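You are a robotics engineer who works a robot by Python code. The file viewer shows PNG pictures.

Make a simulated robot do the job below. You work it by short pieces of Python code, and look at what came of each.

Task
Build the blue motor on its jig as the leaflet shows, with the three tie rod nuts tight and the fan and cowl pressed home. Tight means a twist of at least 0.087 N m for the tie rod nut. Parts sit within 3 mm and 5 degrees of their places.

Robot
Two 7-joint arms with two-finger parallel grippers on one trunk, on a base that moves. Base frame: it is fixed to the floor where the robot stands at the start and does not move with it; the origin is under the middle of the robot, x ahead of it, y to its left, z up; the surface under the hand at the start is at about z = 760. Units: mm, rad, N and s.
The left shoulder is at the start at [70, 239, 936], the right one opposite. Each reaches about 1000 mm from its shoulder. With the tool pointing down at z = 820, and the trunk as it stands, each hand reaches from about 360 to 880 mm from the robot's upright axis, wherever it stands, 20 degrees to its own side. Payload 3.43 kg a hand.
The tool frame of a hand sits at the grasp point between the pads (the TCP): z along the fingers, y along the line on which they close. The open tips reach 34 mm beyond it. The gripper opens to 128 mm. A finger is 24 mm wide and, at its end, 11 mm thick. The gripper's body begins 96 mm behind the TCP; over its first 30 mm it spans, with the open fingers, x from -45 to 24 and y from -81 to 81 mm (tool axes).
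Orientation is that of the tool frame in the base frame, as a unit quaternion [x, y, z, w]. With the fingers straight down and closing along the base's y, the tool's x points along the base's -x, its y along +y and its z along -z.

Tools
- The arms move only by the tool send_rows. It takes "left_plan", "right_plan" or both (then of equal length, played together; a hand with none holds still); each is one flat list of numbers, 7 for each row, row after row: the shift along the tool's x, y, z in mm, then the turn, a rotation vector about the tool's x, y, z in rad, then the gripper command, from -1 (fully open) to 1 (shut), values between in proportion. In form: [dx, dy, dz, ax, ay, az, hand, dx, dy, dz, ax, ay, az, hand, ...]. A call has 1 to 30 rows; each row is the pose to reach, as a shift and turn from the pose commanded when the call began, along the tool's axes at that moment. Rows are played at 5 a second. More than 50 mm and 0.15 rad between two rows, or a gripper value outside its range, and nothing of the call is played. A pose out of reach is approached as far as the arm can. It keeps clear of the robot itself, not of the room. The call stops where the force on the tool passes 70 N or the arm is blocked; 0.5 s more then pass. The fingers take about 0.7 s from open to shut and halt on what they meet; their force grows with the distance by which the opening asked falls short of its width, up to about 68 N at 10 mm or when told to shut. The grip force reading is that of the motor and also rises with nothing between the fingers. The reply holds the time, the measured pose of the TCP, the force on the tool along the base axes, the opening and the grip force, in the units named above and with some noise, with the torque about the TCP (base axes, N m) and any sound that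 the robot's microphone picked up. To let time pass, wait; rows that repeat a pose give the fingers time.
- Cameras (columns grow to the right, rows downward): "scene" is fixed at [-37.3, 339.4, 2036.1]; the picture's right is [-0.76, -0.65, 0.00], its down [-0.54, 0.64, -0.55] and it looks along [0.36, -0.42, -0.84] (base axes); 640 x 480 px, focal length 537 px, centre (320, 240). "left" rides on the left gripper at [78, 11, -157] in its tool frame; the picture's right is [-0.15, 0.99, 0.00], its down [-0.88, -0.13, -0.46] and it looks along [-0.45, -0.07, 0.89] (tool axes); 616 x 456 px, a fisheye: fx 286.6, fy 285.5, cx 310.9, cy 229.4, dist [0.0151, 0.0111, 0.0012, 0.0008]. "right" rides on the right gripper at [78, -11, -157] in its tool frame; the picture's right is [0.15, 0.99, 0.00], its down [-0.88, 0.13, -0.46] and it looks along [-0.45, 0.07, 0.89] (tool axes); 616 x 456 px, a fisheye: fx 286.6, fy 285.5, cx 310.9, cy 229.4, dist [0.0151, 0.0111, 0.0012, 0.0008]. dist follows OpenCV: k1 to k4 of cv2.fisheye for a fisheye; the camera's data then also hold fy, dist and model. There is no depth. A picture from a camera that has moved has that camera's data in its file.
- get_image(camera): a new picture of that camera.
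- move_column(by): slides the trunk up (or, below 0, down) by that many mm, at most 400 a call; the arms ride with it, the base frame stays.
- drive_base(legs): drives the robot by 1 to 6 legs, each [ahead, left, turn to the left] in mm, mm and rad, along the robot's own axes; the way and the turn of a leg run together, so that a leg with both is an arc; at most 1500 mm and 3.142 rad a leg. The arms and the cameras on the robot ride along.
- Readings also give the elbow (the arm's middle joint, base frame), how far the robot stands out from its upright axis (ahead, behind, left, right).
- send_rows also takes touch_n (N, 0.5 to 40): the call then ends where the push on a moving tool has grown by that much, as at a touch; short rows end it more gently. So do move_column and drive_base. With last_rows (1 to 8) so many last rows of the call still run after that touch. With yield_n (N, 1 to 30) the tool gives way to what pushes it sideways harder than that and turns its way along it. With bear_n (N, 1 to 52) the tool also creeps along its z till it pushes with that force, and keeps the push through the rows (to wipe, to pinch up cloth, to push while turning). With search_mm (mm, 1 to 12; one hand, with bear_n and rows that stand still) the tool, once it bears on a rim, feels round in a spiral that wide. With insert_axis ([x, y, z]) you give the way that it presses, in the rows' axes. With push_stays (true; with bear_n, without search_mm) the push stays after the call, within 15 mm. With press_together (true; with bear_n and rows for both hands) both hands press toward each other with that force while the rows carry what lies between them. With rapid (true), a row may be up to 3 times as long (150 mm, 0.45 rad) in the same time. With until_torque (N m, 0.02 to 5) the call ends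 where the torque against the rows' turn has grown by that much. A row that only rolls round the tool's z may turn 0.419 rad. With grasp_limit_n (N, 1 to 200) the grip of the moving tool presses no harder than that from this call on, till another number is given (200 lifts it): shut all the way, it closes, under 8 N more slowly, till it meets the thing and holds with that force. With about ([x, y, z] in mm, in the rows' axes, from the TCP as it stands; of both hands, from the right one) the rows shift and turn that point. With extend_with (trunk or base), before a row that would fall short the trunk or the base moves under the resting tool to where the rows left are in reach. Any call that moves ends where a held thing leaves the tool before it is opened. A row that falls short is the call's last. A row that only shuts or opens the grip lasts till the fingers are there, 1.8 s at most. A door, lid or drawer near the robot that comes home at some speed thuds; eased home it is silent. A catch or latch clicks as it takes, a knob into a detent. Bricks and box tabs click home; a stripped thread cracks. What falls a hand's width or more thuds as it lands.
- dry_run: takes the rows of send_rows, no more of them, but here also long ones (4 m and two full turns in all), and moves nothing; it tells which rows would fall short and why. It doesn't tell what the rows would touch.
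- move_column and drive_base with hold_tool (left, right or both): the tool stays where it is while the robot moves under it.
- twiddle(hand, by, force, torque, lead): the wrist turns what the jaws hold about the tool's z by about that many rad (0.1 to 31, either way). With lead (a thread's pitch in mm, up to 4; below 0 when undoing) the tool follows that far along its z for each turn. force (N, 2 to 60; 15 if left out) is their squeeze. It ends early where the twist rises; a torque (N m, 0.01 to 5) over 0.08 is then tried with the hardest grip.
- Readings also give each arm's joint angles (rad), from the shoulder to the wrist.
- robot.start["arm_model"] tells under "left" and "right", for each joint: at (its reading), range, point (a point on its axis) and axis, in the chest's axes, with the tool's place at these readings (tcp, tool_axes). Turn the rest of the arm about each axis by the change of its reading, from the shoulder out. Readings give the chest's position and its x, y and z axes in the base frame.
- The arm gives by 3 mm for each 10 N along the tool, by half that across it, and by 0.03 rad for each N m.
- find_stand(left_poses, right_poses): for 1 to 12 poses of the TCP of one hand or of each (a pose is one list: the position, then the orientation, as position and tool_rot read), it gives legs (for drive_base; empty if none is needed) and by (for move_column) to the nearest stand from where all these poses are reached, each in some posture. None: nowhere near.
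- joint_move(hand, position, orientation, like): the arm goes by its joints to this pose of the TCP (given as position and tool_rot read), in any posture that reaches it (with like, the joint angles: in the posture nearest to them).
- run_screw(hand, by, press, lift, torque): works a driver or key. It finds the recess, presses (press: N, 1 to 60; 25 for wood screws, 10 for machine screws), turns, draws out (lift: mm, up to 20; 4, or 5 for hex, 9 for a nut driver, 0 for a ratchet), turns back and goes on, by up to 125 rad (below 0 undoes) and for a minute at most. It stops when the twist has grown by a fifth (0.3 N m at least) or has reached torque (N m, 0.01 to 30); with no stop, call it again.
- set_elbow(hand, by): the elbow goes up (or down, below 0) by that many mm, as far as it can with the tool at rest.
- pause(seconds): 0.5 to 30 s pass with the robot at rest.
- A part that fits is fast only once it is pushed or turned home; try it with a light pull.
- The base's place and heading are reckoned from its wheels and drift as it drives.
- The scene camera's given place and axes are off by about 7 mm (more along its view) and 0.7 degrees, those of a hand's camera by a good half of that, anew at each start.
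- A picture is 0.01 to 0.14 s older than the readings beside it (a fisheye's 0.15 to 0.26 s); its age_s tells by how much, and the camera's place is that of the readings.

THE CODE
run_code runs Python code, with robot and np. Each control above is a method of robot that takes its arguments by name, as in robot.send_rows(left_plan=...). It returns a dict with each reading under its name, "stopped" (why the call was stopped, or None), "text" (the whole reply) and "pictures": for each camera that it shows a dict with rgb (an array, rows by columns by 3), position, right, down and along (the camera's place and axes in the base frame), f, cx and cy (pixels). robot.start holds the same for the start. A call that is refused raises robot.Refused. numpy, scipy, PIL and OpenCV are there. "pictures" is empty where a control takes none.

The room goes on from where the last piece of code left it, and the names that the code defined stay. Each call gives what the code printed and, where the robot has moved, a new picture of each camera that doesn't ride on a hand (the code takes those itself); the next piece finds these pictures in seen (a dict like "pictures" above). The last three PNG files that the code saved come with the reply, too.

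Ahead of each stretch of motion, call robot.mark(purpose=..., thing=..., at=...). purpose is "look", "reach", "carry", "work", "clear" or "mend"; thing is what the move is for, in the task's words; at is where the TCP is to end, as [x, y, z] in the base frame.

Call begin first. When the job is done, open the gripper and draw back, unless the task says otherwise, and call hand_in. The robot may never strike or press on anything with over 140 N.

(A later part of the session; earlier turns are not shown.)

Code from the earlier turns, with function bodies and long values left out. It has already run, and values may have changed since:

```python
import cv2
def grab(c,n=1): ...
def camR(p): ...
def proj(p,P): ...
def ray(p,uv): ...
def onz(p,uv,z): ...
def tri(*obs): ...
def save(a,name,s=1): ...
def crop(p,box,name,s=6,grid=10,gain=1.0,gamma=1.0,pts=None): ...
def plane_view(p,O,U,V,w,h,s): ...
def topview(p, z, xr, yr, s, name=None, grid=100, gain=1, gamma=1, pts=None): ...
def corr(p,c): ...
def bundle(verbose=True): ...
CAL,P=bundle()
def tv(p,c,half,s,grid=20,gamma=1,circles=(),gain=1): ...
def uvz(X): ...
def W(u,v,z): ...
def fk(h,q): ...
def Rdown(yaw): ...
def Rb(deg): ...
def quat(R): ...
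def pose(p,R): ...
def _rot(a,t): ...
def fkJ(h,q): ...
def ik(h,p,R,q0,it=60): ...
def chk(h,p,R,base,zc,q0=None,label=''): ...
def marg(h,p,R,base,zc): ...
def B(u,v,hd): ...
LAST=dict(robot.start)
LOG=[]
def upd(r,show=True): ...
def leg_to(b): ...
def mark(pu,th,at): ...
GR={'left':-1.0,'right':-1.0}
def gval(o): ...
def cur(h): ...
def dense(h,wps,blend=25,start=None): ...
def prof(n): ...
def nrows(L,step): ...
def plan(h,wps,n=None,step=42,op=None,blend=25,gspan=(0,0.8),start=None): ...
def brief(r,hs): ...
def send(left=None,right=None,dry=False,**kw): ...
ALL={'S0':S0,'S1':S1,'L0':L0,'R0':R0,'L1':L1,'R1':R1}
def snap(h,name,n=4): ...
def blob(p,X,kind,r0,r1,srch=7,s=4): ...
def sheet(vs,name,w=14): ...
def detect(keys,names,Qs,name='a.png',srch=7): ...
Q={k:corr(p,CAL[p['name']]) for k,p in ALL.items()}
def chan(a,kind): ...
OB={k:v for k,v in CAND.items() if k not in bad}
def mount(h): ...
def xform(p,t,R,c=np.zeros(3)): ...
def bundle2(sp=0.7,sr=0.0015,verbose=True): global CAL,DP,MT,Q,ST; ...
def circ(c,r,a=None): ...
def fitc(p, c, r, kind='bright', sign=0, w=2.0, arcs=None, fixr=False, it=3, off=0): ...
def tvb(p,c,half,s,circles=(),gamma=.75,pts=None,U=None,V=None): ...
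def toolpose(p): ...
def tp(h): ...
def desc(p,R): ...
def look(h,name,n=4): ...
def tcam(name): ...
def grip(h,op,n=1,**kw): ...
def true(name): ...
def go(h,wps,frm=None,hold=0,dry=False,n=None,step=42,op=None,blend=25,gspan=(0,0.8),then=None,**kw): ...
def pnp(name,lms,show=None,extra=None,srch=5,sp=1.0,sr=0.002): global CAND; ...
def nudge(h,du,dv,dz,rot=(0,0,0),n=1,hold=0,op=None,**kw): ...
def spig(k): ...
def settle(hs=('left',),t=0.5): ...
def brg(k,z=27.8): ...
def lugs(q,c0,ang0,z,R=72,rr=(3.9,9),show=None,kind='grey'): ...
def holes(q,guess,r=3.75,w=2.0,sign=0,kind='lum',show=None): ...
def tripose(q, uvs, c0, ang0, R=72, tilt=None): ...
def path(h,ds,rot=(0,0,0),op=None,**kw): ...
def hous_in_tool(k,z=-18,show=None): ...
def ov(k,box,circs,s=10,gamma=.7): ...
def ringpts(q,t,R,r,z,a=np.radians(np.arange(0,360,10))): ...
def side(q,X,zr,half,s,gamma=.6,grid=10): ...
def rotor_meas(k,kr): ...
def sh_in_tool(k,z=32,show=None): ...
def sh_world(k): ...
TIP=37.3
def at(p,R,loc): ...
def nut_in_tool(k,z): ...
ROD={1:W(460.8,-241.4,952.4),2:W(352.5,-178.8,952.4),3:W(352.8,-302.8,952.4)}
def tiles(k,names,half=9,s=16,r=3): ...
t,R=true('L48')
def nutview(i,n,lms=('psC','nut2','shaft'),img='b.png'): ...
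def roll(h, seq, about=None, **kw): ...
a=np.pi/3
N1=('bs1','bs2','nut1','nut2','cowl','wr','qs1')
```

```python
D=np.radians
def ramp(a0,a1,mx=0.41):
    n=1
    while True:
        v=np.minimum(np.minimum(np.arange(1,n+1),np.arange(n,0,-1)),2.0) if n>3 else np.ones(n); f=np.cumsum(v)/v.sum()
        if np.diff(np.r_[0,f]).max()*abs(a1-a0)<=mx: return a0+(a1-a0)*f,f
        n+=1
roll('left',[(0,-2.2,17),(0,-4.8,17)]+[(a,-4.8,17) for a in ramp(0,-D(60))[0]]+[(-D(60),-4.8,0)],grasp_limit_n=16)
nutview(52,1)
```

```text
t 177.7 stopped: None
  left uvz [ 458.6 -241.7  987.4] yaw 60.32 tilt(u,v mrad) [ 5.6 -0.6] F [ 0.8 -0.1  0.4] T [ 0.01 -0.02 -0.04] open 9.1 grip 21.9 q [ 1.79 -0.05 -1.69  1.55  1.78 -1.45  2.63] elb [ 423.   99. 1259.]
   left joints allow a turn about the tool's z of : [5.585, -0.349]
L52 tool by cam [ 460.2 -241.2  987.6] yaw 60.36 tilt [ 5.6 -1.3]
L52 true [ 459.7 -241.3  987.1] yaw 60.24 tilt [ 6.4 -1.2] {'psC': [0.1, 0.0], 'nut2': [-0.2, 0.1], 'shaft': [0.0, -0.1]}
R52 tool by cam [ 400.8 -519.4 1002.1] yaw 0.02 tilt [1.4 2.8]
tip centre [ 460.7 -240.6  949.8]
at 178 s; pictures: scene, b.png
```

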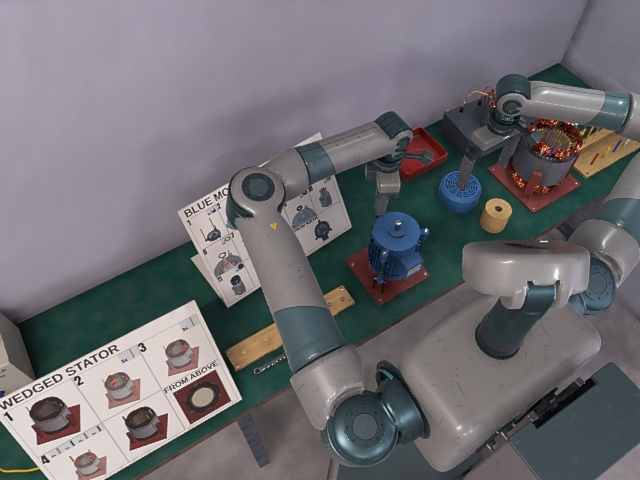

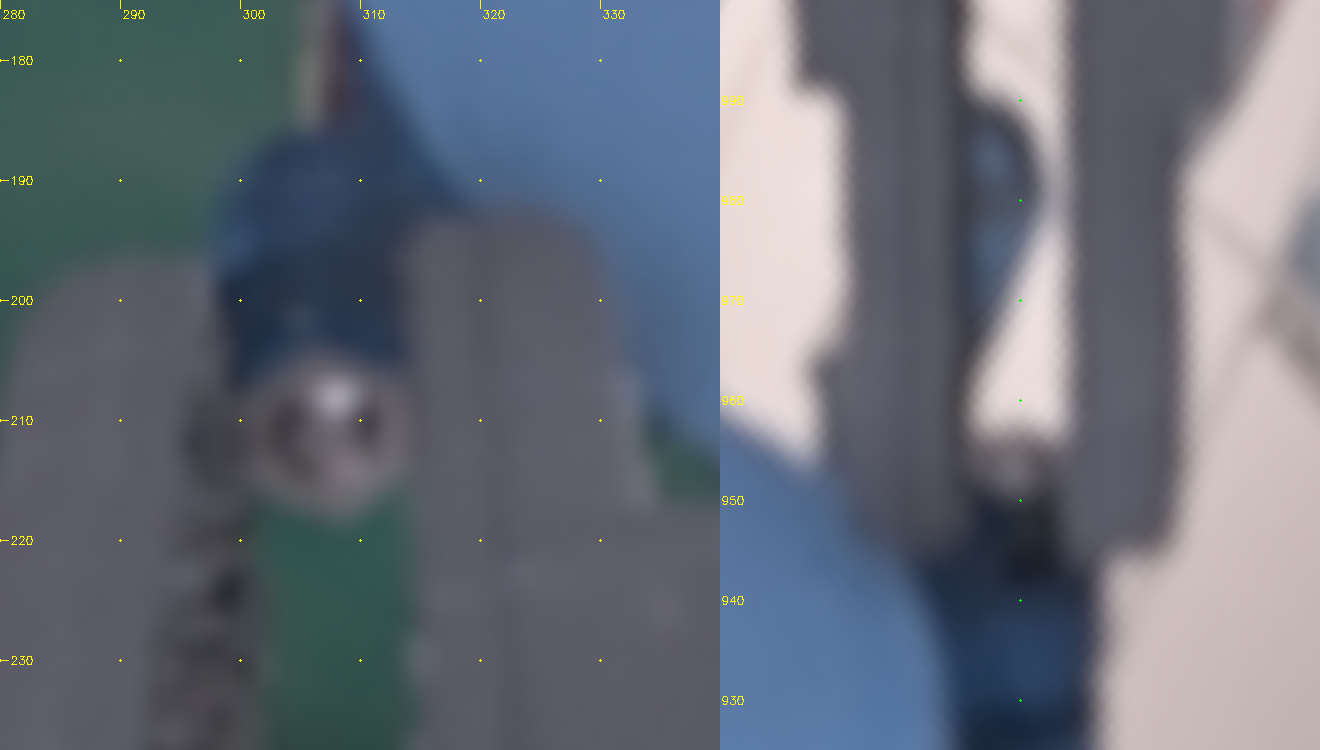

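```python
import inspect
mark('work','tie rod nut',cur('left')[0]-[0,0,1])
A,F=ramp(0,D(300))
seq=[(a,min(1.0,0.5*(i+1))+a/(2*np.pi),None) for i,a in enumerate(A)]
seq+= [seq[-1]]*2
r=roll('left',seq,until_torque=0.2)
print(r['text'])
nutview(53,1,lms=('shaft','nut1','nut2','psC','psD','cowl'))
```

```text
t 181.1 stopped: None
  left uvz [ 459.2 -241.5  986.6] yaw 119.73 tilt(u,v mrad) [ 5.6 -2.2] F [ 1.6 -0.7  2.7] T [-0.03 -0.04 -0.01] open 9.1 grip 22.2 q [ 1.64 -0.04 -1.51  1.55  1.63 -1.63 -2.6 ] elb [ 434.   98. 1203.]
   left_mean force : [2.38, -1.21, 2.7]
   right_mean force : [-0.1, -0.03, -0.11]
   left joints allow a turn about the tool's z of : [0.349, -5.585]
time_s: 181.1
left_position: [361.3, -372.3, 986.6]
left_tool_rot: [0.775, -0.632, 0.003, 0.0]
left_wrist_force: [1.3, -1.2, 2.7]
left_mean force: [2.38, -1.21, 2.7]
left_ft_torque: [-0.04, -0.03, -0.01]
left_opening: 9.1
left_grip_force: 22.2
left_joint angles: [1.641, -0.045, -1.506, 1.553, 1.63, -1.63, -2.595]
left_elbow: [442.7, -41.5, 1202.6]
right_position: [218.8, -619.4, 1001.3]
right_tool_rot: [0.158, 0.987, 0.001, 0.002]
right_wrist_force: [0.2, -0.2, -0.6]
right_mean force: [-0.1, -0.03, -0.11]
right_ft_torque: [0.02, 0.0, 0.0]
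right_opening: 128.1
right_grip_force: 0.0
right_joint angles: [2.08, 1.307, -1.962, 2.121, 1.73, -1.588, 0.794]
right_elbow: [-97.1, -740.4, 1228.1]
left joints allow a turn about the tool's z of: [0.349, -5.585]
trunk travel left (down, up): [-650.0, 290.0]
robot x, y, heading: [-89.1, -68.6, -0.312]
stands out: [591.0, 299.0, 299.0, 726.0]
chest position: [-85.3, -69.1, 1169.6]
chest axes: [[0.9514, -0.3079, -0.0038], [0.3079, 0.9514, 0.0023], [0.0029, -0.0034, 1.0]]
L53 tool by cam [ 460.2 -240.   985.4] yaw 119.73 tilt [ 5.  -1.7]
L53 true [ 461.  -241.8  985.2] yaw 120.62 tilt [ 3.1 -0.1] {'shaft': [-0.2, -0.1], 'nut1': [1.3, 0.8], 'nut2': [0.8, 0.2], 'psC': [-0.9, -0.0], 'psD': [0.0, -0.6]}
R53 tool by cam [ 400.7 -519.3 1002.2] yaw 0.02 tilt [1.7 2.7]
tip centre [ 460.9 -240.8  947.9]
at 181 s; pictures: scene, b.png
```

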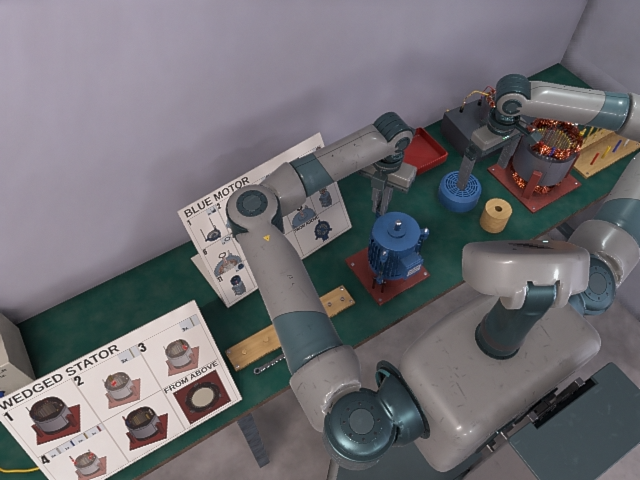

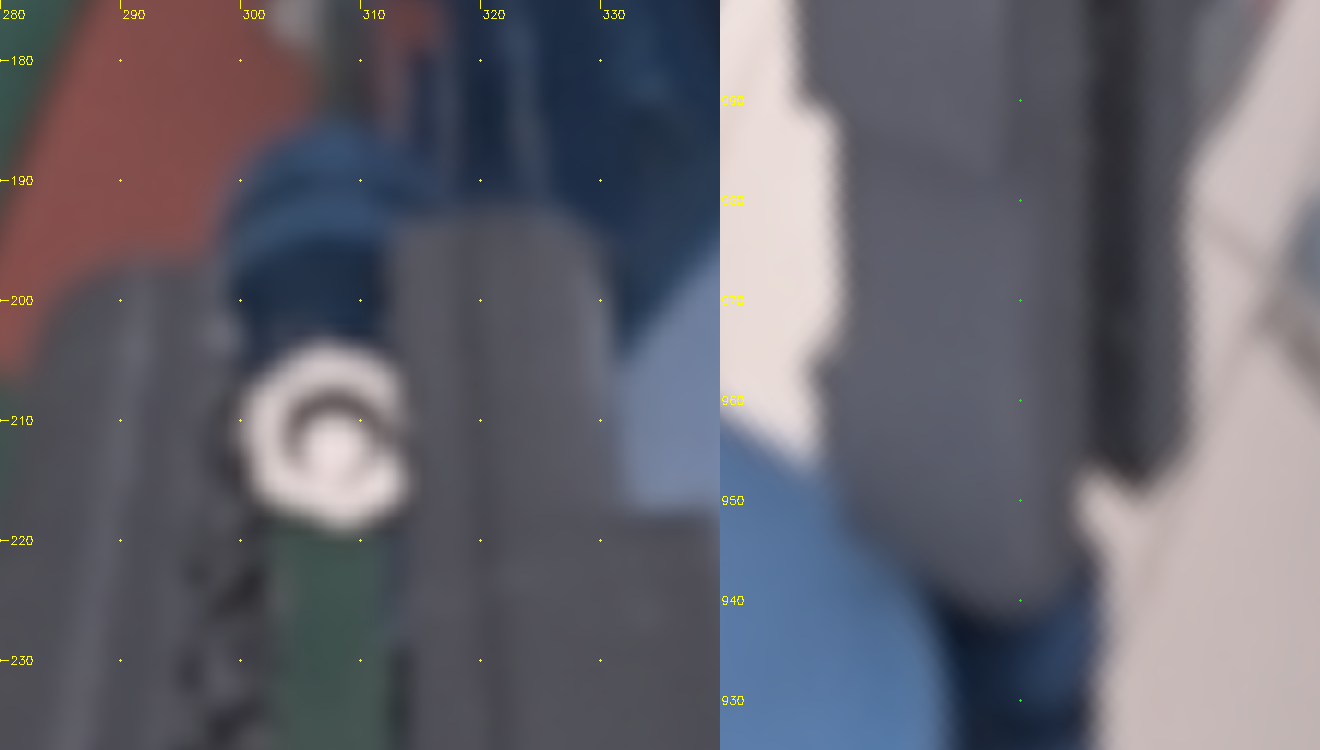

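```python
import os
print(os.getcwd(), sorted(os.listdir('.')))
print(list(ALL.keys()))
print({k:uvz(v) for k,v in P.items()})
```

```text
/workdir/runs/start0 ['.link', '.mark', '.new', '.shown', 'a.png', 'b.png', 'c.png', 'left0.png', 'now.json', 'pics', 'printed.txt', 'right0.png', 'scene0.png']
['S0', 'S1', 'L0', 'R0', 'L1', 'R1', 'L2', 'R2', 'L3', 'L4', 'L5', 'R5', 'L6', 'L7', 'R7', 'L8', 'L9', 'L10', 'R10', 'L11', 'L12', 'L13', 'L14', 'L15', 'L16', 'R16', 'L17', 'R17', 'L18', 'R18', 'L19', 'R19', 'L20', 'R20', 'R21', 'L21', 'R22', 'R23', 'L23', 'S23', 'R24', 'L24', 'R25', 'L25', 'L26', 'R26', 'L27', 'S27', 'L28', 'R28', 'L29', 'R29', 'L30', 'L31', 'R31', 'L32', 'L33', 'L34', 'L35', 'L36', 'R37', 'L37', 'R38', 'R39', 'L39', 'R40', 'L40', 'R41', 'R42', 'L42', 'L43', 'L44', 'L45', 'L46', 'R46', 'L47', 'R47', 'L48', 'R48', 'L49', 'R49', 'L50', 'R50', 'L51', 'R51', 'L52', 'R52', 'L53', 'R53']
{'psA': array([ 453.3, -166. ,  765.3]), 'psB': array([ 323.4, -166.1,  765. ]), 'psC': array([ 453.8, -315.4,  765.2]), 'pcA': array([ 476. , -155.3,  762.7]), 'pcC': array([ 475. , -325.2,  765.8]), 'bs1': array([405.1, -97.8, 767.3]), 'bs2': array([361.3, -98. , 766.9]), 'bs3': array([404.9, 235.8, 767.1]), 'nut1': array([377.5, -82.1, 771.6]), 'nut2': array([382.5, -45. , 771.6]), 'nut3': array([383.5, -16.2, 771.7]), 'brg1': array([383.5, 143.9, 777. ]), 'brg2': array([383.4, 203.9, 777.2]), 'shH': array([ 583.1, -385.3,  784.7]), 'shL1': array([ 551.6, -449.8,  769.7]), 'shL2': array([ 543.4, -325.4,  769.7]), 'shL3': array([ 654.8, -380.6,  770. ]), 'rod1': array([ 460.7, -241.6,  951.4]), 'rod2': array([ 352.1, -178.6,  953.2]), 'jigH': array([ 388.6, -240.9,  810.1]), 'hL1': array([693.1, 434.4, 861. ]), 'hL2': array([584.3, 495.1, 861.4]), 'wr': array([326.2, 199.3, 764.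 ]), 'lfBL': array([515., 184., 760.]), 'lfBR': array([ 555.7, -234.2,  764.7]), 'psD': array([ 323.5, -315.8,  766.1]), 'bs4': array([361.4, 236.1, 766.6]), 'hL3': array([691.1, 559.1, 861.1]), 'pock': array([ 388.3, -240.8,  818. ]), 'rod3': array([ 352.5, -303.3,  952.3]), 'qs1': array([ 330.3, -722.7,  766.9]), 'qs2': array([ 505.6, -722.2,  767.3]), 'qs3': array([ 329.8, -897.3,  767.7]), 'cowl': array([ 486.8, -568.2,  812.3]), 'rtip': array([ 358.9, -590.5,  970.2]), 'shaft': array([ 389.5, -241.1,  985.3]), 'r1': array([ 460.8, -241.4,  952.4]), 'r2': array([ 352.5, -178.8,  952.4]), 'r3': array([ 352.8, -302.8,  952.4])}
at 181 s; pictures: none, as the robot has not moved
```

```python
ks=['L0','L1','L2','L3','L5','L7','L10','L12','L16','L30','L33','L43']
sheet([cv2.putText(cv2.resize(ALL[k]['rgb'].astype(np.uint8),(410,304)),k,(5,20),0,.7,(255,255,0),2) for k in ks],'a.png',4)
crop(ALL['S0'],(170,120,360,310),'b.png',s=6,grid=0)
```

```text
at 181 s; pictures: a.png, b.png
```

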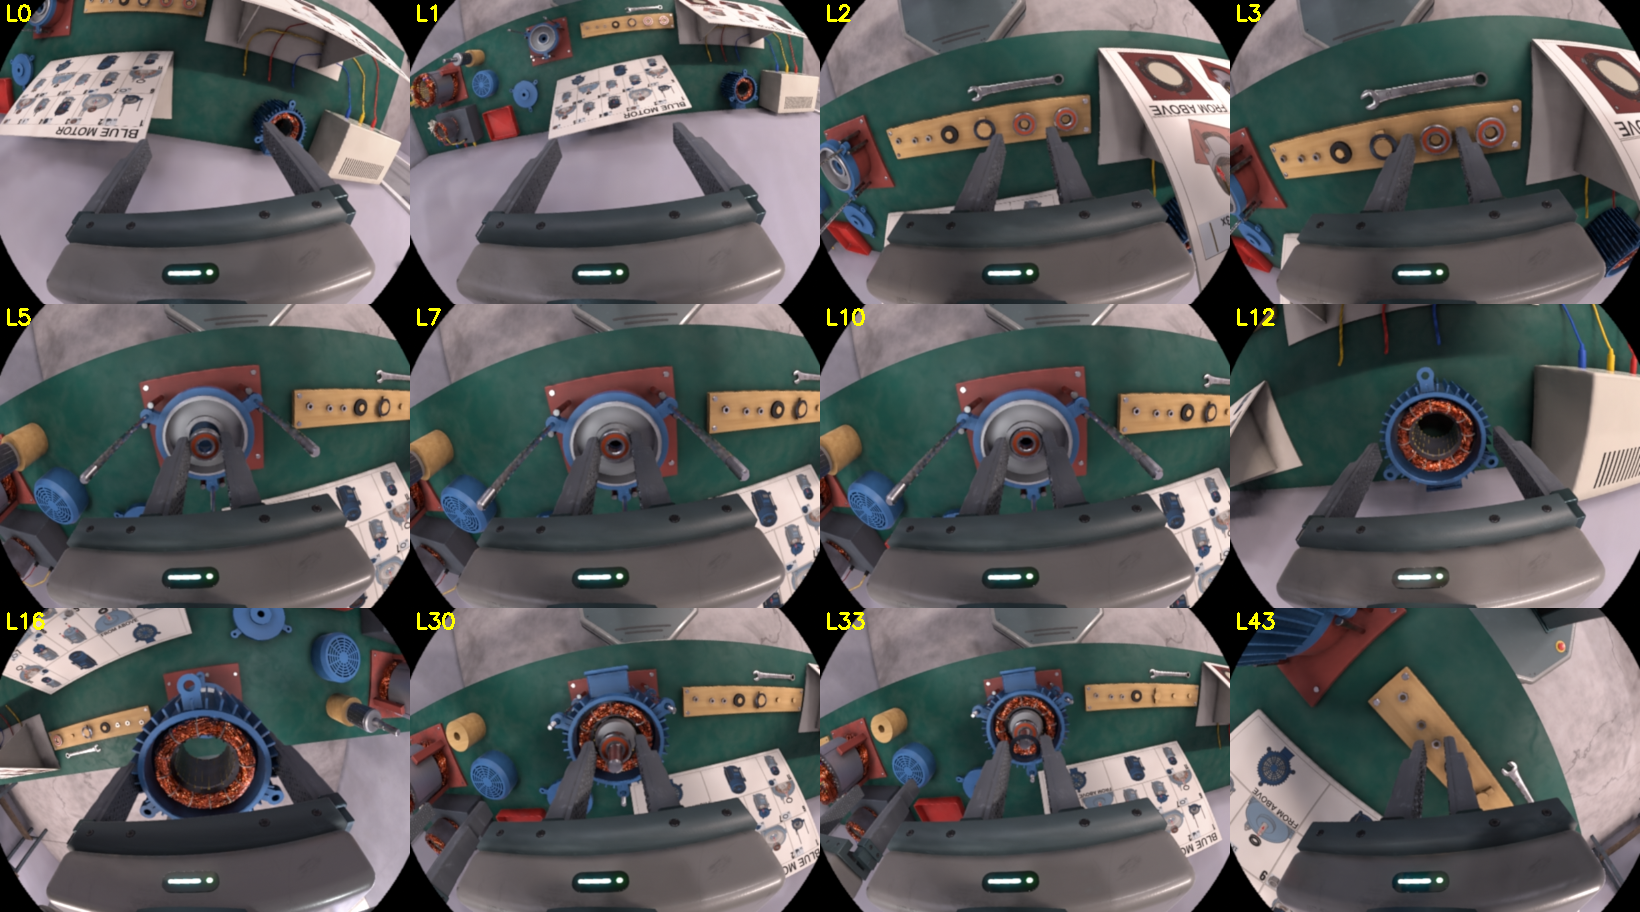

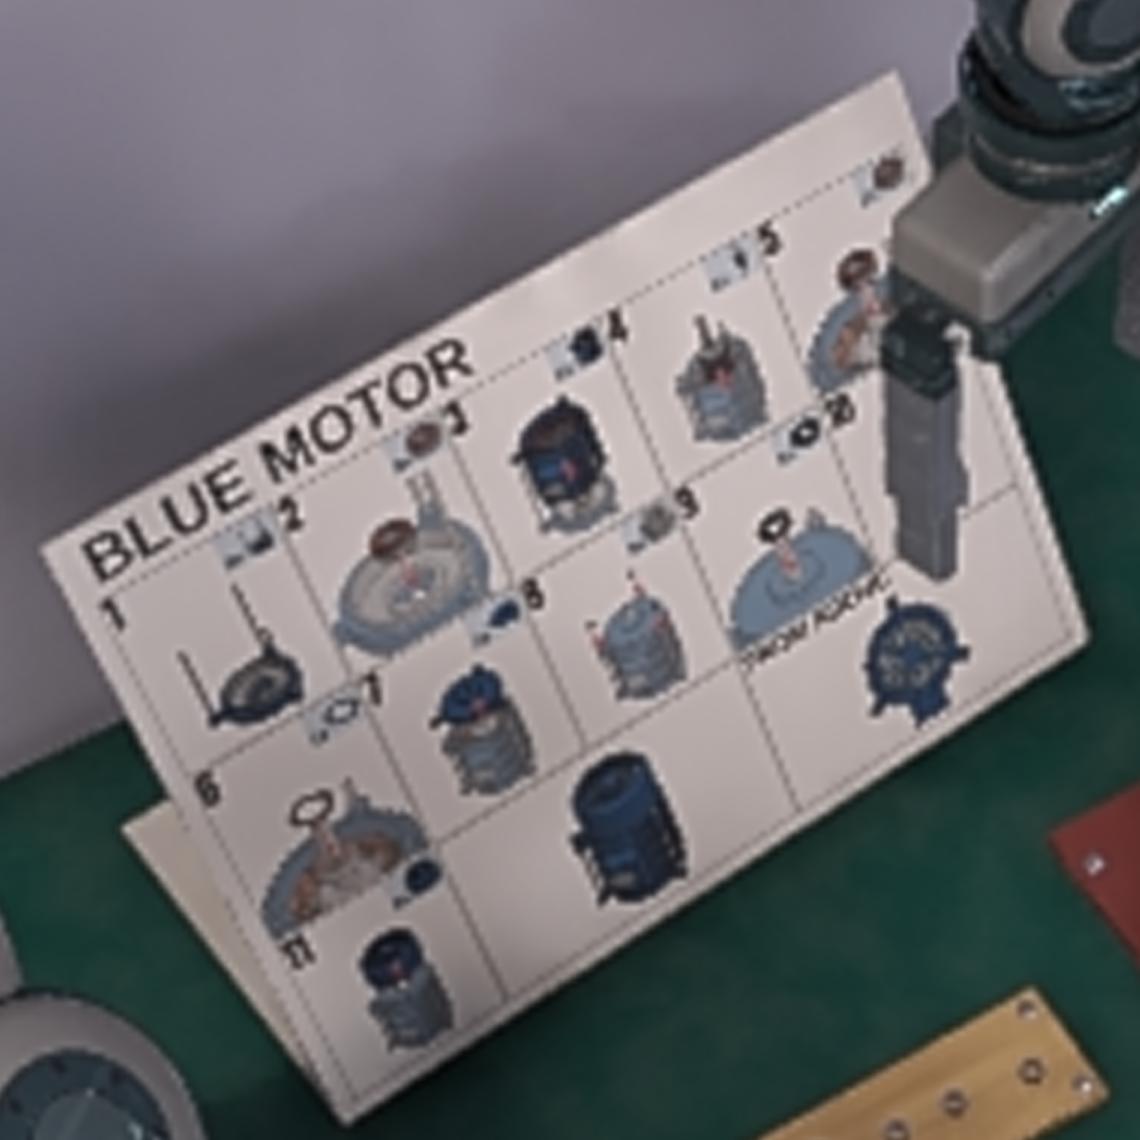

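```python
save(np.hstack([crop(ALL[k],(292,192,324,228),None,s=16,gamma=1.2) for k in ['L51','L52','L53']]),'a.png')
for k in ['L50','L51','L52','L53']: print(k,desc(*toolpose(ALL[k])))
for i in range(3):
    look('left','tmp',8)
save(ALL['L53']['rgb'],'b.png',2)
for l in LOG[-8:]: print(l['time_s'],uvz(l['left_position']),l['left_wrist_force'],l.get('left_mean force'),l['chest position'])
```

```text
L50 [ 458.7 -239.9  984.9] yaw 0.33 tilt [-1.7 -1. ]
L51 [ 459.9 -241.2  985.3] yaw 0.34 tilt [ 1.8 -2.9]
L52 [ 460.1 -241.2  987.6] yaw 60.36 tilt [ 5.6 -1.3]
L53 [ 460.2 -240.   985.4] yaw 119.73 tilt [ 5.  -1.7]
tmp tool by cam [ 460.2 -240.1  985.4] yaw 119.73 tilt [ 5.  -1.7]
tmp tool by cam [ 460.2 -240.1  985.4] yaw 119.73 tilt [ 5.  -1.7]
tmp tool by cam [ 460.2 -240.1  985.4] yaw 119.73 tilt [ 5.  -1.7]
167.2 [ 457.7 -242.5 1012.9] [-0.2, 0.7, -0.2] [0.32, -0.24, -0.52] [-84.9, -70.7, 1168.8]
168.6 [ 460.2 -241.8  991.6] [-0.1, -1.0, -0.1] [-0.26, -0.05, -0.23] [-84.8, -70.6, 1168.8]
170.6 [ 459.4 -241.3  987.5] [-0.3, -0.3, 0.0] [0.08, 0.04, 0.08] [-84.8, -70.7, 1168.8]
172.4 [ 458.8 -240.9  985. ] [1.1, 0.5, 1.5] [0.85, 0.14, 0.92] [-84.8, -70.6, 1168.8]
174.0 [ 459.4 -241.8  985.5] [-2.6, 0.3, -0.6] [-1.71, 0.38, -0.77] [-85.2, -70.6, 1169.1]
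175.6 [ 459.3 -241.8  985.4] [0.0, -1.1, 3.9] [-0.06, -1.21, 4.63] [-85.1, -70.5, 1169.2]
177.7 [ 458.6 -241.7  987.4] [0.7, -0.3, 0.4] None [-85.3, -69.2, 1170.0]
181.1 [ 459.2 -241.5  986.6] [1.3, -1.2, 2.7] [2.38, -1.21, 2.7] [-85.3, -69.1, 1169.6]
at 181 s; pictures: a.png, b.png
```

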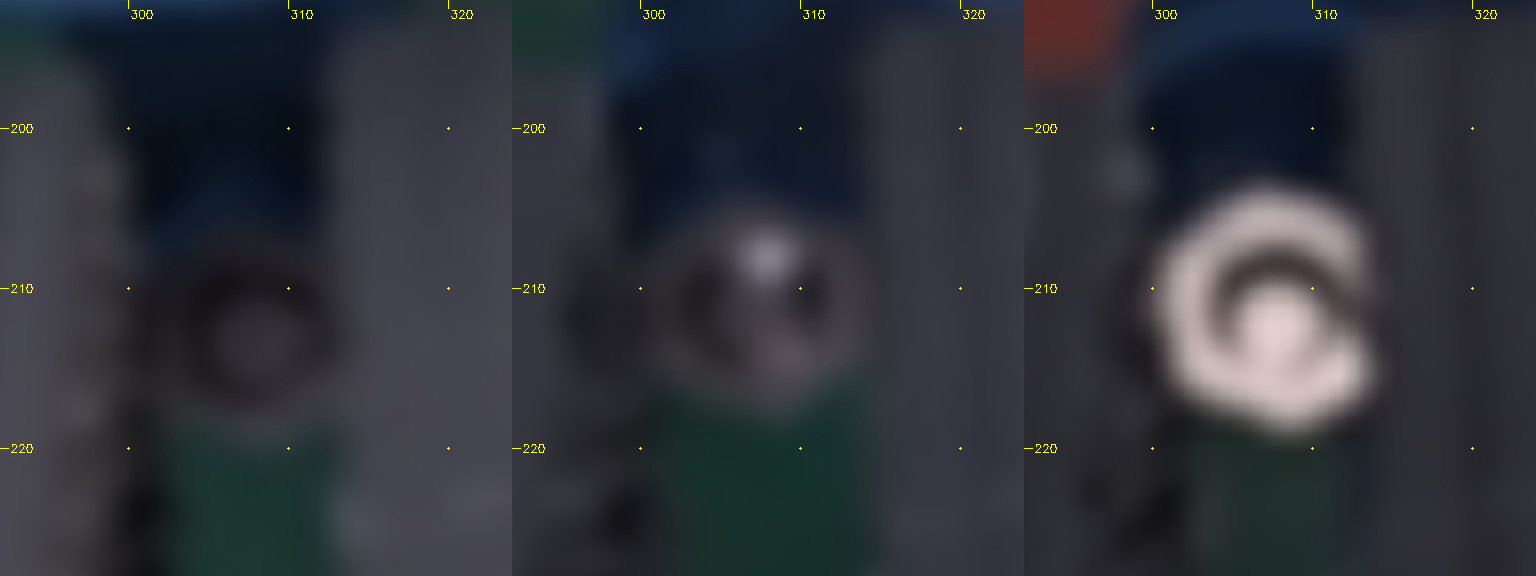

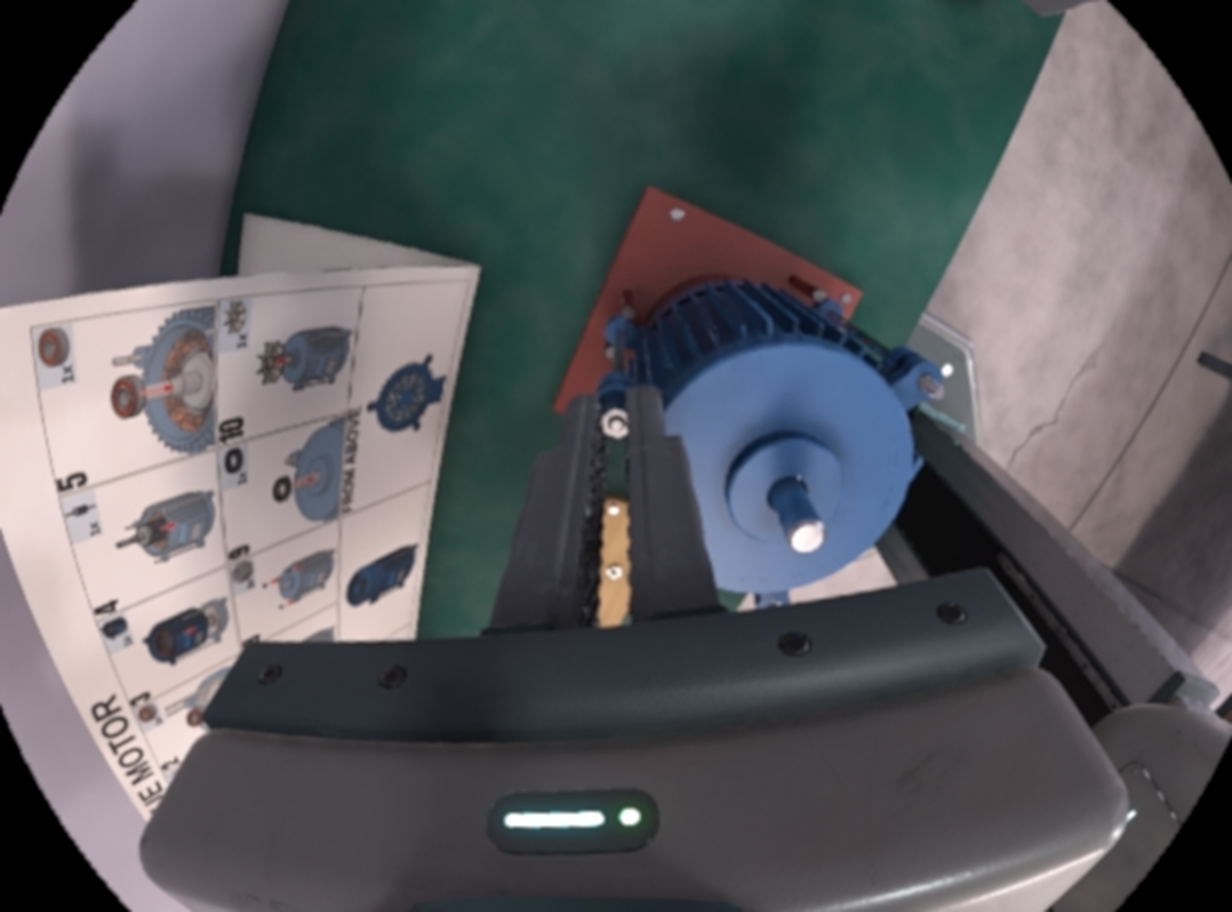

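```python
R=cur('left')[1]
d=R.T@(W(8,0,0)+0.15*np.array([2.4,-1.2,0]))
seq=[(0,-1.0,15.5)]
for f in (1/3,2/3,1): seq.append((-D(60)*f,-2.2,15.5,d[0]*f,d[1]*f))
seq+= [(-D(60),0.5,15.5,d[0],d[1]),(-D(60),3.0,15.5,d[0],d[1])]+[(-D(60),3.0,15.5,d[0],d[1])]*2
mark('work','tie rod nut',cur('left')[0]+W(8,0,-4))
r=roll('left',seq)
look('left','L54',8); pnp('L54',['shaft','psA','psC','nut1','nut2','bs1','bs2','cowl'],show='a.png',sp=1.5,sr=0.003)
t,R=true('L54'); print('tip',uvz(t+R@[-1,-0.35,TIP]), 'pivot',uvz(t+R@[-9,-0.35,TIP]))
save(np.hstack([crop(ALL['L54'],(270,175,350,255),None,s=10,gamma=.8),cv2.resize(ALL['L54']['rgb'],(1080,800))]),'b.png')
```

```text
Traceback (most recent call last):
  File "code101", line 7, in <module>
    r=roll('left',seq)
  File "code93", line 6, in roll
    return send(**{h:rows},**kw)
  File "code14", line 46, in send
    r=upd(robot.send_rows(**a,**kw),False)
          ~~~~~~~~~~~~~~~^^^^^^^^^^
Refused: row 2 steps farther than a row can; nothing moved
at 181 s; pictures: scene
```

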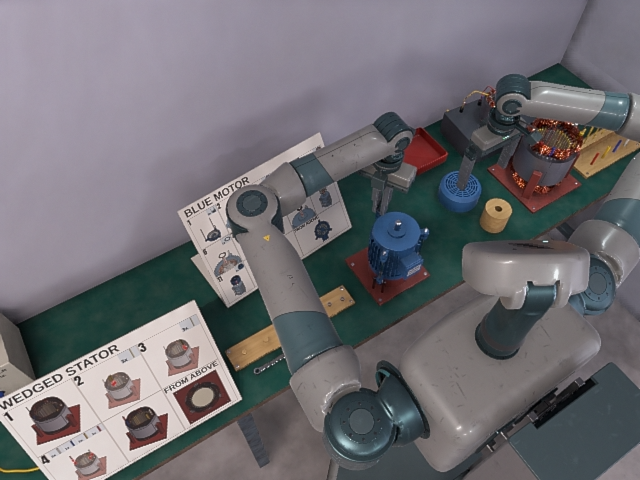

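```python
R=cur('left')[1]
d=R.T@(W(8,0,0)+0.15*np.array([2.4,-1.2,0]))
seq=[(0,-1.5,15.5)]
for f in (1/3,2/3,1): seq.append((-D(60)*f,-2.2,15.5))
seq+= [(-D(60),-1.0,15.5,d[0]*.6,d[1]*.6),(-D(60),3.0,15.5,d[0],d[1])]+[(-D(60),3.0,15.5,d[0],d[1])]*2
mark('work','tie rod nut',cur('left')[0]+W(8,0,-4))
r=roll('left',seq)
look('left','L54',8); pnp('L54',['shaft','psA','psC','nut1','nut2','bs1','bs2','cowl'],show='a.png',sp=1.5,sr=0.003)
t,R=true('L54'); print('tip',uvz(t+R@[-1,-0.35,TIP]), 'pivot',uvz(t+R@[-9,-0.35,TIP]))
save(np.hstack([crop(ALL['L54'],(270,175,350,255),None,s=10,gamma=.8),cv2.resize(ALL['L54']['rgb'],(1080,800))]),'b.png')
```

```text
t 182.9 stopped: None
  left uvz [ 466.2 -239.9  983.7] yaw 179.93 tilt(u,v mrad) [ 2.6 -3.6] F [ 0.2 -0.2 -0.7] T [-0.01 -0.03  0.02] open 15.3 grip 0.0 q [ 1.64 -0.04 -1.52  1.53  1.64 -1.61 -1.57] elb [ 434.   98. 1203.]
   left_mean force : [0.2, 0.38, 0.11]
   right_mean force : [0.46, 0.07, 0.22]
   left joints allow a turn about the tool's z of : [1.396, -4.887]
L54 tool by cam [ 467.3 -240.3  981.8] yaw 179.91 tilt [ 2.6 -3.4]
L54 true [ 468.2 -240.3  982. ] yaw -179.98 tilt [ 4.2 -4.2] {'psA': [-0.1, -0.3], 'psC': [-0.3, -0.2], 'nut1': [0.1, 0.2], 'nut2': [-0.0, 0.0], 'bs1': [0.0, -0.1], 'bs2': [0.3, 0.1], 'cowl': [0.1, 0.1]}
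tip [ 467.4 -240.1  944.7] pivot [ 459.4 -240.1  944.7]
at 183 s; pictures: scene, a.png, b.png
```

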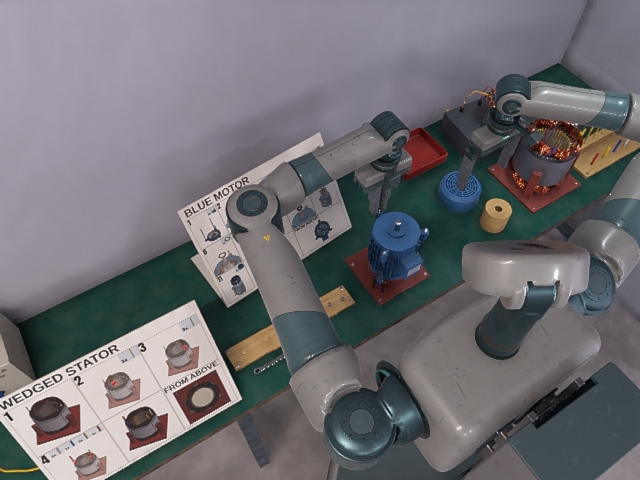

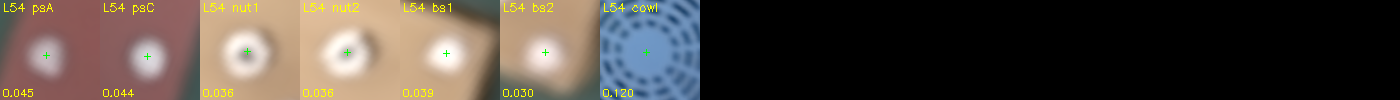

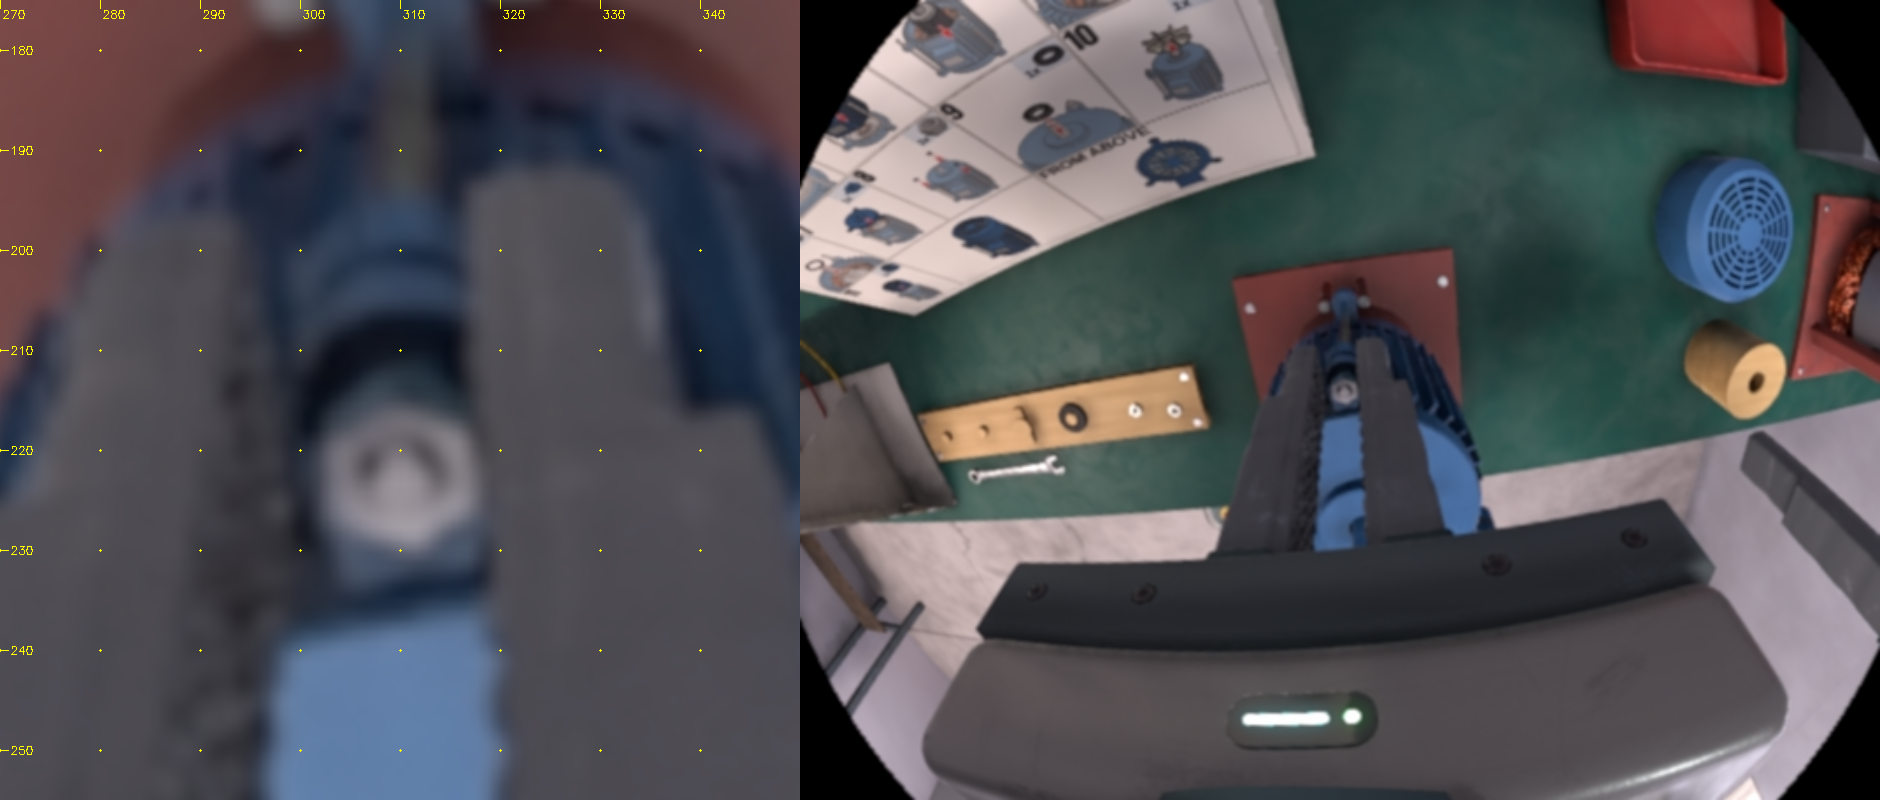

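```python
q=tcam('L54')
for z in (30,31.5,33): print(z,onz(q,(310.2,222.6),z), onz(tcam('L53'),(307.3,211.5),z+3.5))
print('rod tip',uvz(onz(Q['L54'],(310.3,223.3),952.4)))
print('shield edge',uvz(onz(Q['L54'],(311,237.3),947.7)))
print('lug edge',uvz(onz(Q['L54'],(309,206.5),942)))
print(proj(Q['L54'],np.array([W(460.8,-241.4,z) for z in (952.4,950,948,942)])))
```

```text
30 [[-8.408  0.584 30.   ]] [[-0.936 -0.469 33.5  ]]
31.5 [[-9.127  0.476 31.5  ]] [[-1.583 -0.583 35.   ]]
33 [[-9.847  0.369 33.   ]] [[-2.231 -0.697 36.5  ]]
rod tip [ 459.6 -241.1  952.4]
shield edge [ 445.5 -239.6  947.7]
lug edge [ 468.5 -241.4  942. ]
[[310.522 221.717]
 [310.516 220.305]
 [310.512 219.151]
 [310.499 215.804]]
at 183 s; pictures: none, as the robot has not moved
```

```python
def nutT(h='left',e=8):
    p,R=cur(h); F=np.array(LAST.get(h+'_mean force') or LAST[h+'_wrist_force']); T=np.array(LAST[h+'_ft_torque'])
    return (T+np.cross(R@[e/1000,0,0],F))[2], R.T@F
def stroke(a=60,e=8,lead=0.35,ut=0.15,h='left',hold=2):
    n=int(np.ceil(a/21)); seq=[(D(a)*(i+1)/n,lead*(i+1)/n,None) for i in range(n)]; seq+=[seq[-1]]*hold
    r=roll(h,seq,about=[-e,0,0],rapid=True,until_torque=ut); T,F=nutT(h,e); print('   twist %.3f'%T,'F tool',F.round(1)); return r
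def back(a=60,e=8,dz=-0.35,dx=0,dy=0,h='left',lim=None):
    n=int(np.ceil(a/21)); seq=[(0,0,15.5)]+[(-D(a)*(i+1)/n,dz*(i+1)/n,15.5,dx*(i+1)/n,dy*(i+1)/n) for i in range(n)]; seq+=[seq[-1],seq[-1][:2]+(0,)+seq[-1][3:]]
    kw={} if lim is None else dict(grasp_limit_n=lim)
    return roll(h,seq,about=[-e,0,0],rapid=True,**kw)
r=roll('left',[(0,0.3,15.5,0,0.85),(0,0.3,0,0,0.85)],grasp_limit_n=20)
r=stroke(30,lead=0.2)
```

```text
t 183.8 stopped: None
  left uvz [ 466.9 -242.6  982.8] yaw 179.93 tilt(u,v mrad) [1.7 2.3] F [-1.   3.9  0.6] T [ 0.08 -0.07 -0.05] open 9.2 grip 39.3 q [ 1.65 -0.05 -1.52  1.52  1.64 -1.62 -1.57] elb [ 432.   97. 1205.]
   left joints allow a turn about the tool's z of : [1.396, -4.538]
t 184.8 stopped: None
  left uvz [ 467.4 -244.9  982.2] yaw 150.12 tilt(u,v mrad) [4.8 7.5] F [-1.6  3.8  2.2] T [ 0.08  0.04 -0.02] open 9.2 grip 39.3 q [ 1.64 -0.06 -1.52  1.51  1.63 -1.63 -2.09] elb [ 432.   92. 1199.]
   left_mean force : [-0.15, 3.68, 1.91]
   right_mean force : [0.05, 0.21, -0.02]
   left joints allow a turn about the tool's z of : [0.873, -5.061]
   twist -0.001 F tool [-2.8 -2.4 -1.9]
at 185 s; pictures: scene
```

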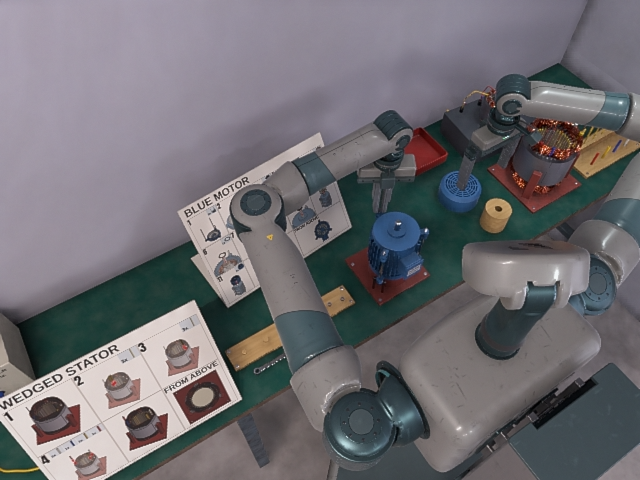

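```python
def runs(n,e=8,h='left'):
    for i in range(n):
        T,F=nutT(h,e)
        r=back(e=e,dx=0.1*F[0],dy=0.1*F[1],h=h)
        if r['stopped'] or not 8.3<LAST[h+'_opening']<10.3: print('odd grip'); return
        r=stroke(e=e,h=h); T,F=nutT(h,e)
        if r['stopped'] or abs(T)>0.08 or np.linalg.norm(F)>12: print('END after',i+1); return
runs(4)
look('left','L55',8)
save(np.hstack([crop(ALL[k],(285,195,335,245),None,s=14,gamma=.9) for k in ('L54','L55')]),'b.png')
```

```text
t 187.7 stopped: None
  left uvz [ 466.2 -236.4  982.5] yaw -149.71 tilt(u,v mrad) [5.5 2.5] F [-0.9  1.4  0.3] T [ 0.03  0.02 -0.03] open 9.2 grip 37.1 q [ 1.65 -0.04 -1.53  1.54  1.64 -1.61 -1.04] elb [ 431.  102. 1204.]
   left_mean force : [0.01, 0.88, 0.06]
   right_mean force : [0.0, 0.08, -0.12]
   left joints allow a turn about the tool's z of : [1.92, -4.014]
t 189.1 stopped: None
  left uvz [ 466.1 -245.5  982.7] yaw 150.07 tilt(u,v mrad) [ 4.  -0.4] F [ 0.7  1.4 -0.9] T [ 0.07  0.08 -0.02] open 9.2 grip 37.1 q [ 1.63 -0.06 -1.5   1.52  1.62 -1.63 -2.09] elb [ 432.   92. 1199.]
   left_mean force : [1.06, 0.86, 0.2]
   right_mean force : [-0.26, 0.03, 0.18]
   left joints allow a turn about the tool's z of : [0.873, -5.061]
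   twist -0.009 F tool [ 0.1 -1.4 -0.2]
t 191.1 stopped: None
  left uvz [ 466.2 -237.7  983. ] yaw -149.71 tilt(u,v mrad) [5.5 2.5] F [-0.4  3.9  0.5] T [ 0.    0.   -0.03] open 9.1 grip 42.2 q [ 1.65 -0.04 -1.53  1.54  1.64 -1.61 -1.04] elb [ 432.  101. 1205.]
   left_mean force : [0.39, 0.89, 0.01]
   right_mean force : [-0.3, 0.22, -0.23]
   left joints allow a turn about the tool's z of : [1.92, -4.014]
t 192.9 stopped: None
  left uvz [ 467.3 -245.7  982.2] yaw 150.32 tilt(u,v mrad) [6.2 1.4] F [-0.  -0.6 -1.7] T [ 0.01 -0.07 -0.04] open 9.1 grip 41.5 q [ 1.63 -0.06 -1.51  1.52  1.62 -1.63 -2.08] elb [ 432.   92. 1200.]
   left_mean force : [0.59, -0.1, 0.11]
   right_mean force : [0.19, -0.15, -0.05]
   left joints allow a turn about the tool's z of : [0.873, -5.061]
   twist -0.037 F tool [ 0.5 -0.4 -0.1]
t 194.9 stopped: None
  left uvz [ 466.3 -236.7  983.9] yaw -149.82 tilt(u,v mrad) [1.8 0.8] F [ 1.8 -0.5 -0.5] T [ 0.01 -0.05 -0.01] open 9.6 grip 12.8 q [ 1.65 -0.04 -1.52  1.54  1.64 -1.61 -1.04] elb [ 431.  102. 1205.]
   left_mean force : [0.64, -0.03, 0.55]
   right_mean force : [-0.2, -0.03, -0.03]
   left joints allow a turn about the tool's z of : [1.92, -4.014]
t 196.6 stopped: None
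  left uvz [ 465.8 -246.   982.9] yaw 150.32 tilt(u,v mrad) [4.2 1.6] F [3.4 0.7 1.2] T [ 0.03 -0.04 -0.02] open 9.6 grip 12.4 q [ 1.63 -0.06 -1.5   1.52  1.62 -1.64 -2.08] elb [ 429.   92. 1196.]
   left_mean force : [1.37, -0.27, 0.34]
   right_mean force : [-0.12, -0.03, 0.0]
   left joints allow a turn about the tool's z of : [0.873, -5.061]
   twist -0.013 F tool [ 1.1 -0.8 -0.3]
t 198.7 stopped: None
  left uvz [ 465.6 -237.7  983.6] yaw -149.59 tilt(u,v mrad) [6.3 0.6] F [ 2.2 -0.6  1.4] T [ 0.   -0.01  0.  ] open 9.2 grip 38.1 q [ 1.65 -0.04 -1.53  1.55  1.64 -1.61 -1.03] elb [ 432.  102. 1205.]
   left_mean force : [0.78, -0.7, 0.14]
   right_mean force : [-0.06, -0.42, 0.12]
   left joints allow a turn about the tool's z of : [1.92, -4.014]
t 200.0 stopped: None
  left uvz [ 464.7 -245.7  983. ] yaw 150.07 tilt(u,v mrad) [ 6.  -0.6] F [2.7 0.6 1.8] T [ 0.03 -0.07  0.02] open 9.2 grip 38.4 q [ 1.63 -0.06 -1.51  1.52  1.62 -1.63 -2.08] elb [ 431.   98. 1199.]
   left_mean force : [2.36, 0.12, 1.62]
   right_mean force : [0.06, 0.14, 0.05]
   left joints allow a turn about the tool's z of : [0.873, -5.061]
   twist 0.035 F tool [ 1.5 -1.8 -1.6]
L55 tool by cam [ 467.6 -244.7  982. ] yaw 150.22 tilt [ 3.9 -0.2]
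at 200 s; pictures: scene, b.png
```

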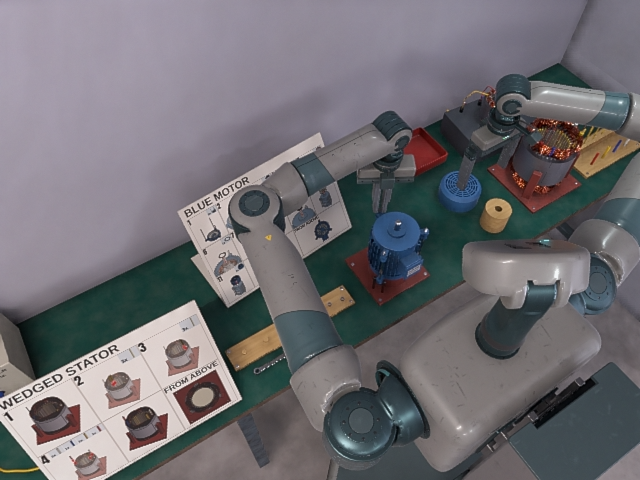

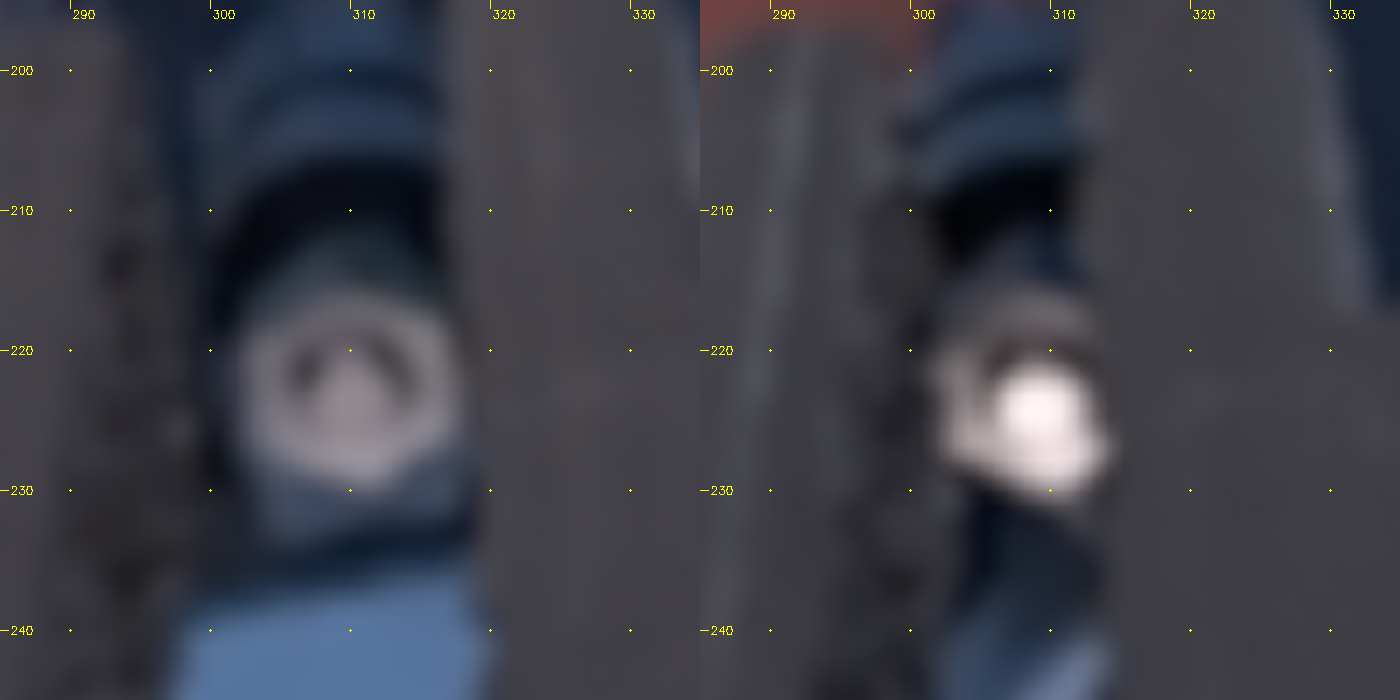

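```python
look('right','R55',8);Q['R55']=dict(Q['R48'],rgb=ALL['R55']['rgb'])
save(np.hstack([side(Q[k],ROD[1],(920,995),17,11,gamma=.7) for k in ('R48','R49','R50','R52','R55')]),'a.png')
save(np.hstack([crop(ALL[k],(290,180,325,230),None,s=10,gamma=.7) for k in ('L44','L45','L46','L47','L48')]),'b.png')
for k in ('L44','L45','L46','L47','L48'): print(k,desc(*true(k)))
```

```text
R55 tool by cam [ 400.6 -519.3 1002.2] yaw 0.01 tilt [1.6 2.6]
L44 [382.8 -16.8 803.6] yaw 59.83 tilt [-0.3  0.3]
L45 [383.  -17.3 803.4] yaw 59.82 tilt [-4.1  3. ]
L46 [ 459.7 -240.8 1012.8] yaw 59.93 tilt [4.3 2.7]
L47 [ 460.9 -241.4  991.9] yaw 59.99 tilt [6.3 1.1]
L48 [ 459.9 -242.1  987.7] yaw 59.90 tilt [4.3 1.3]
at 200 s; pictures: a.png, b.png
```

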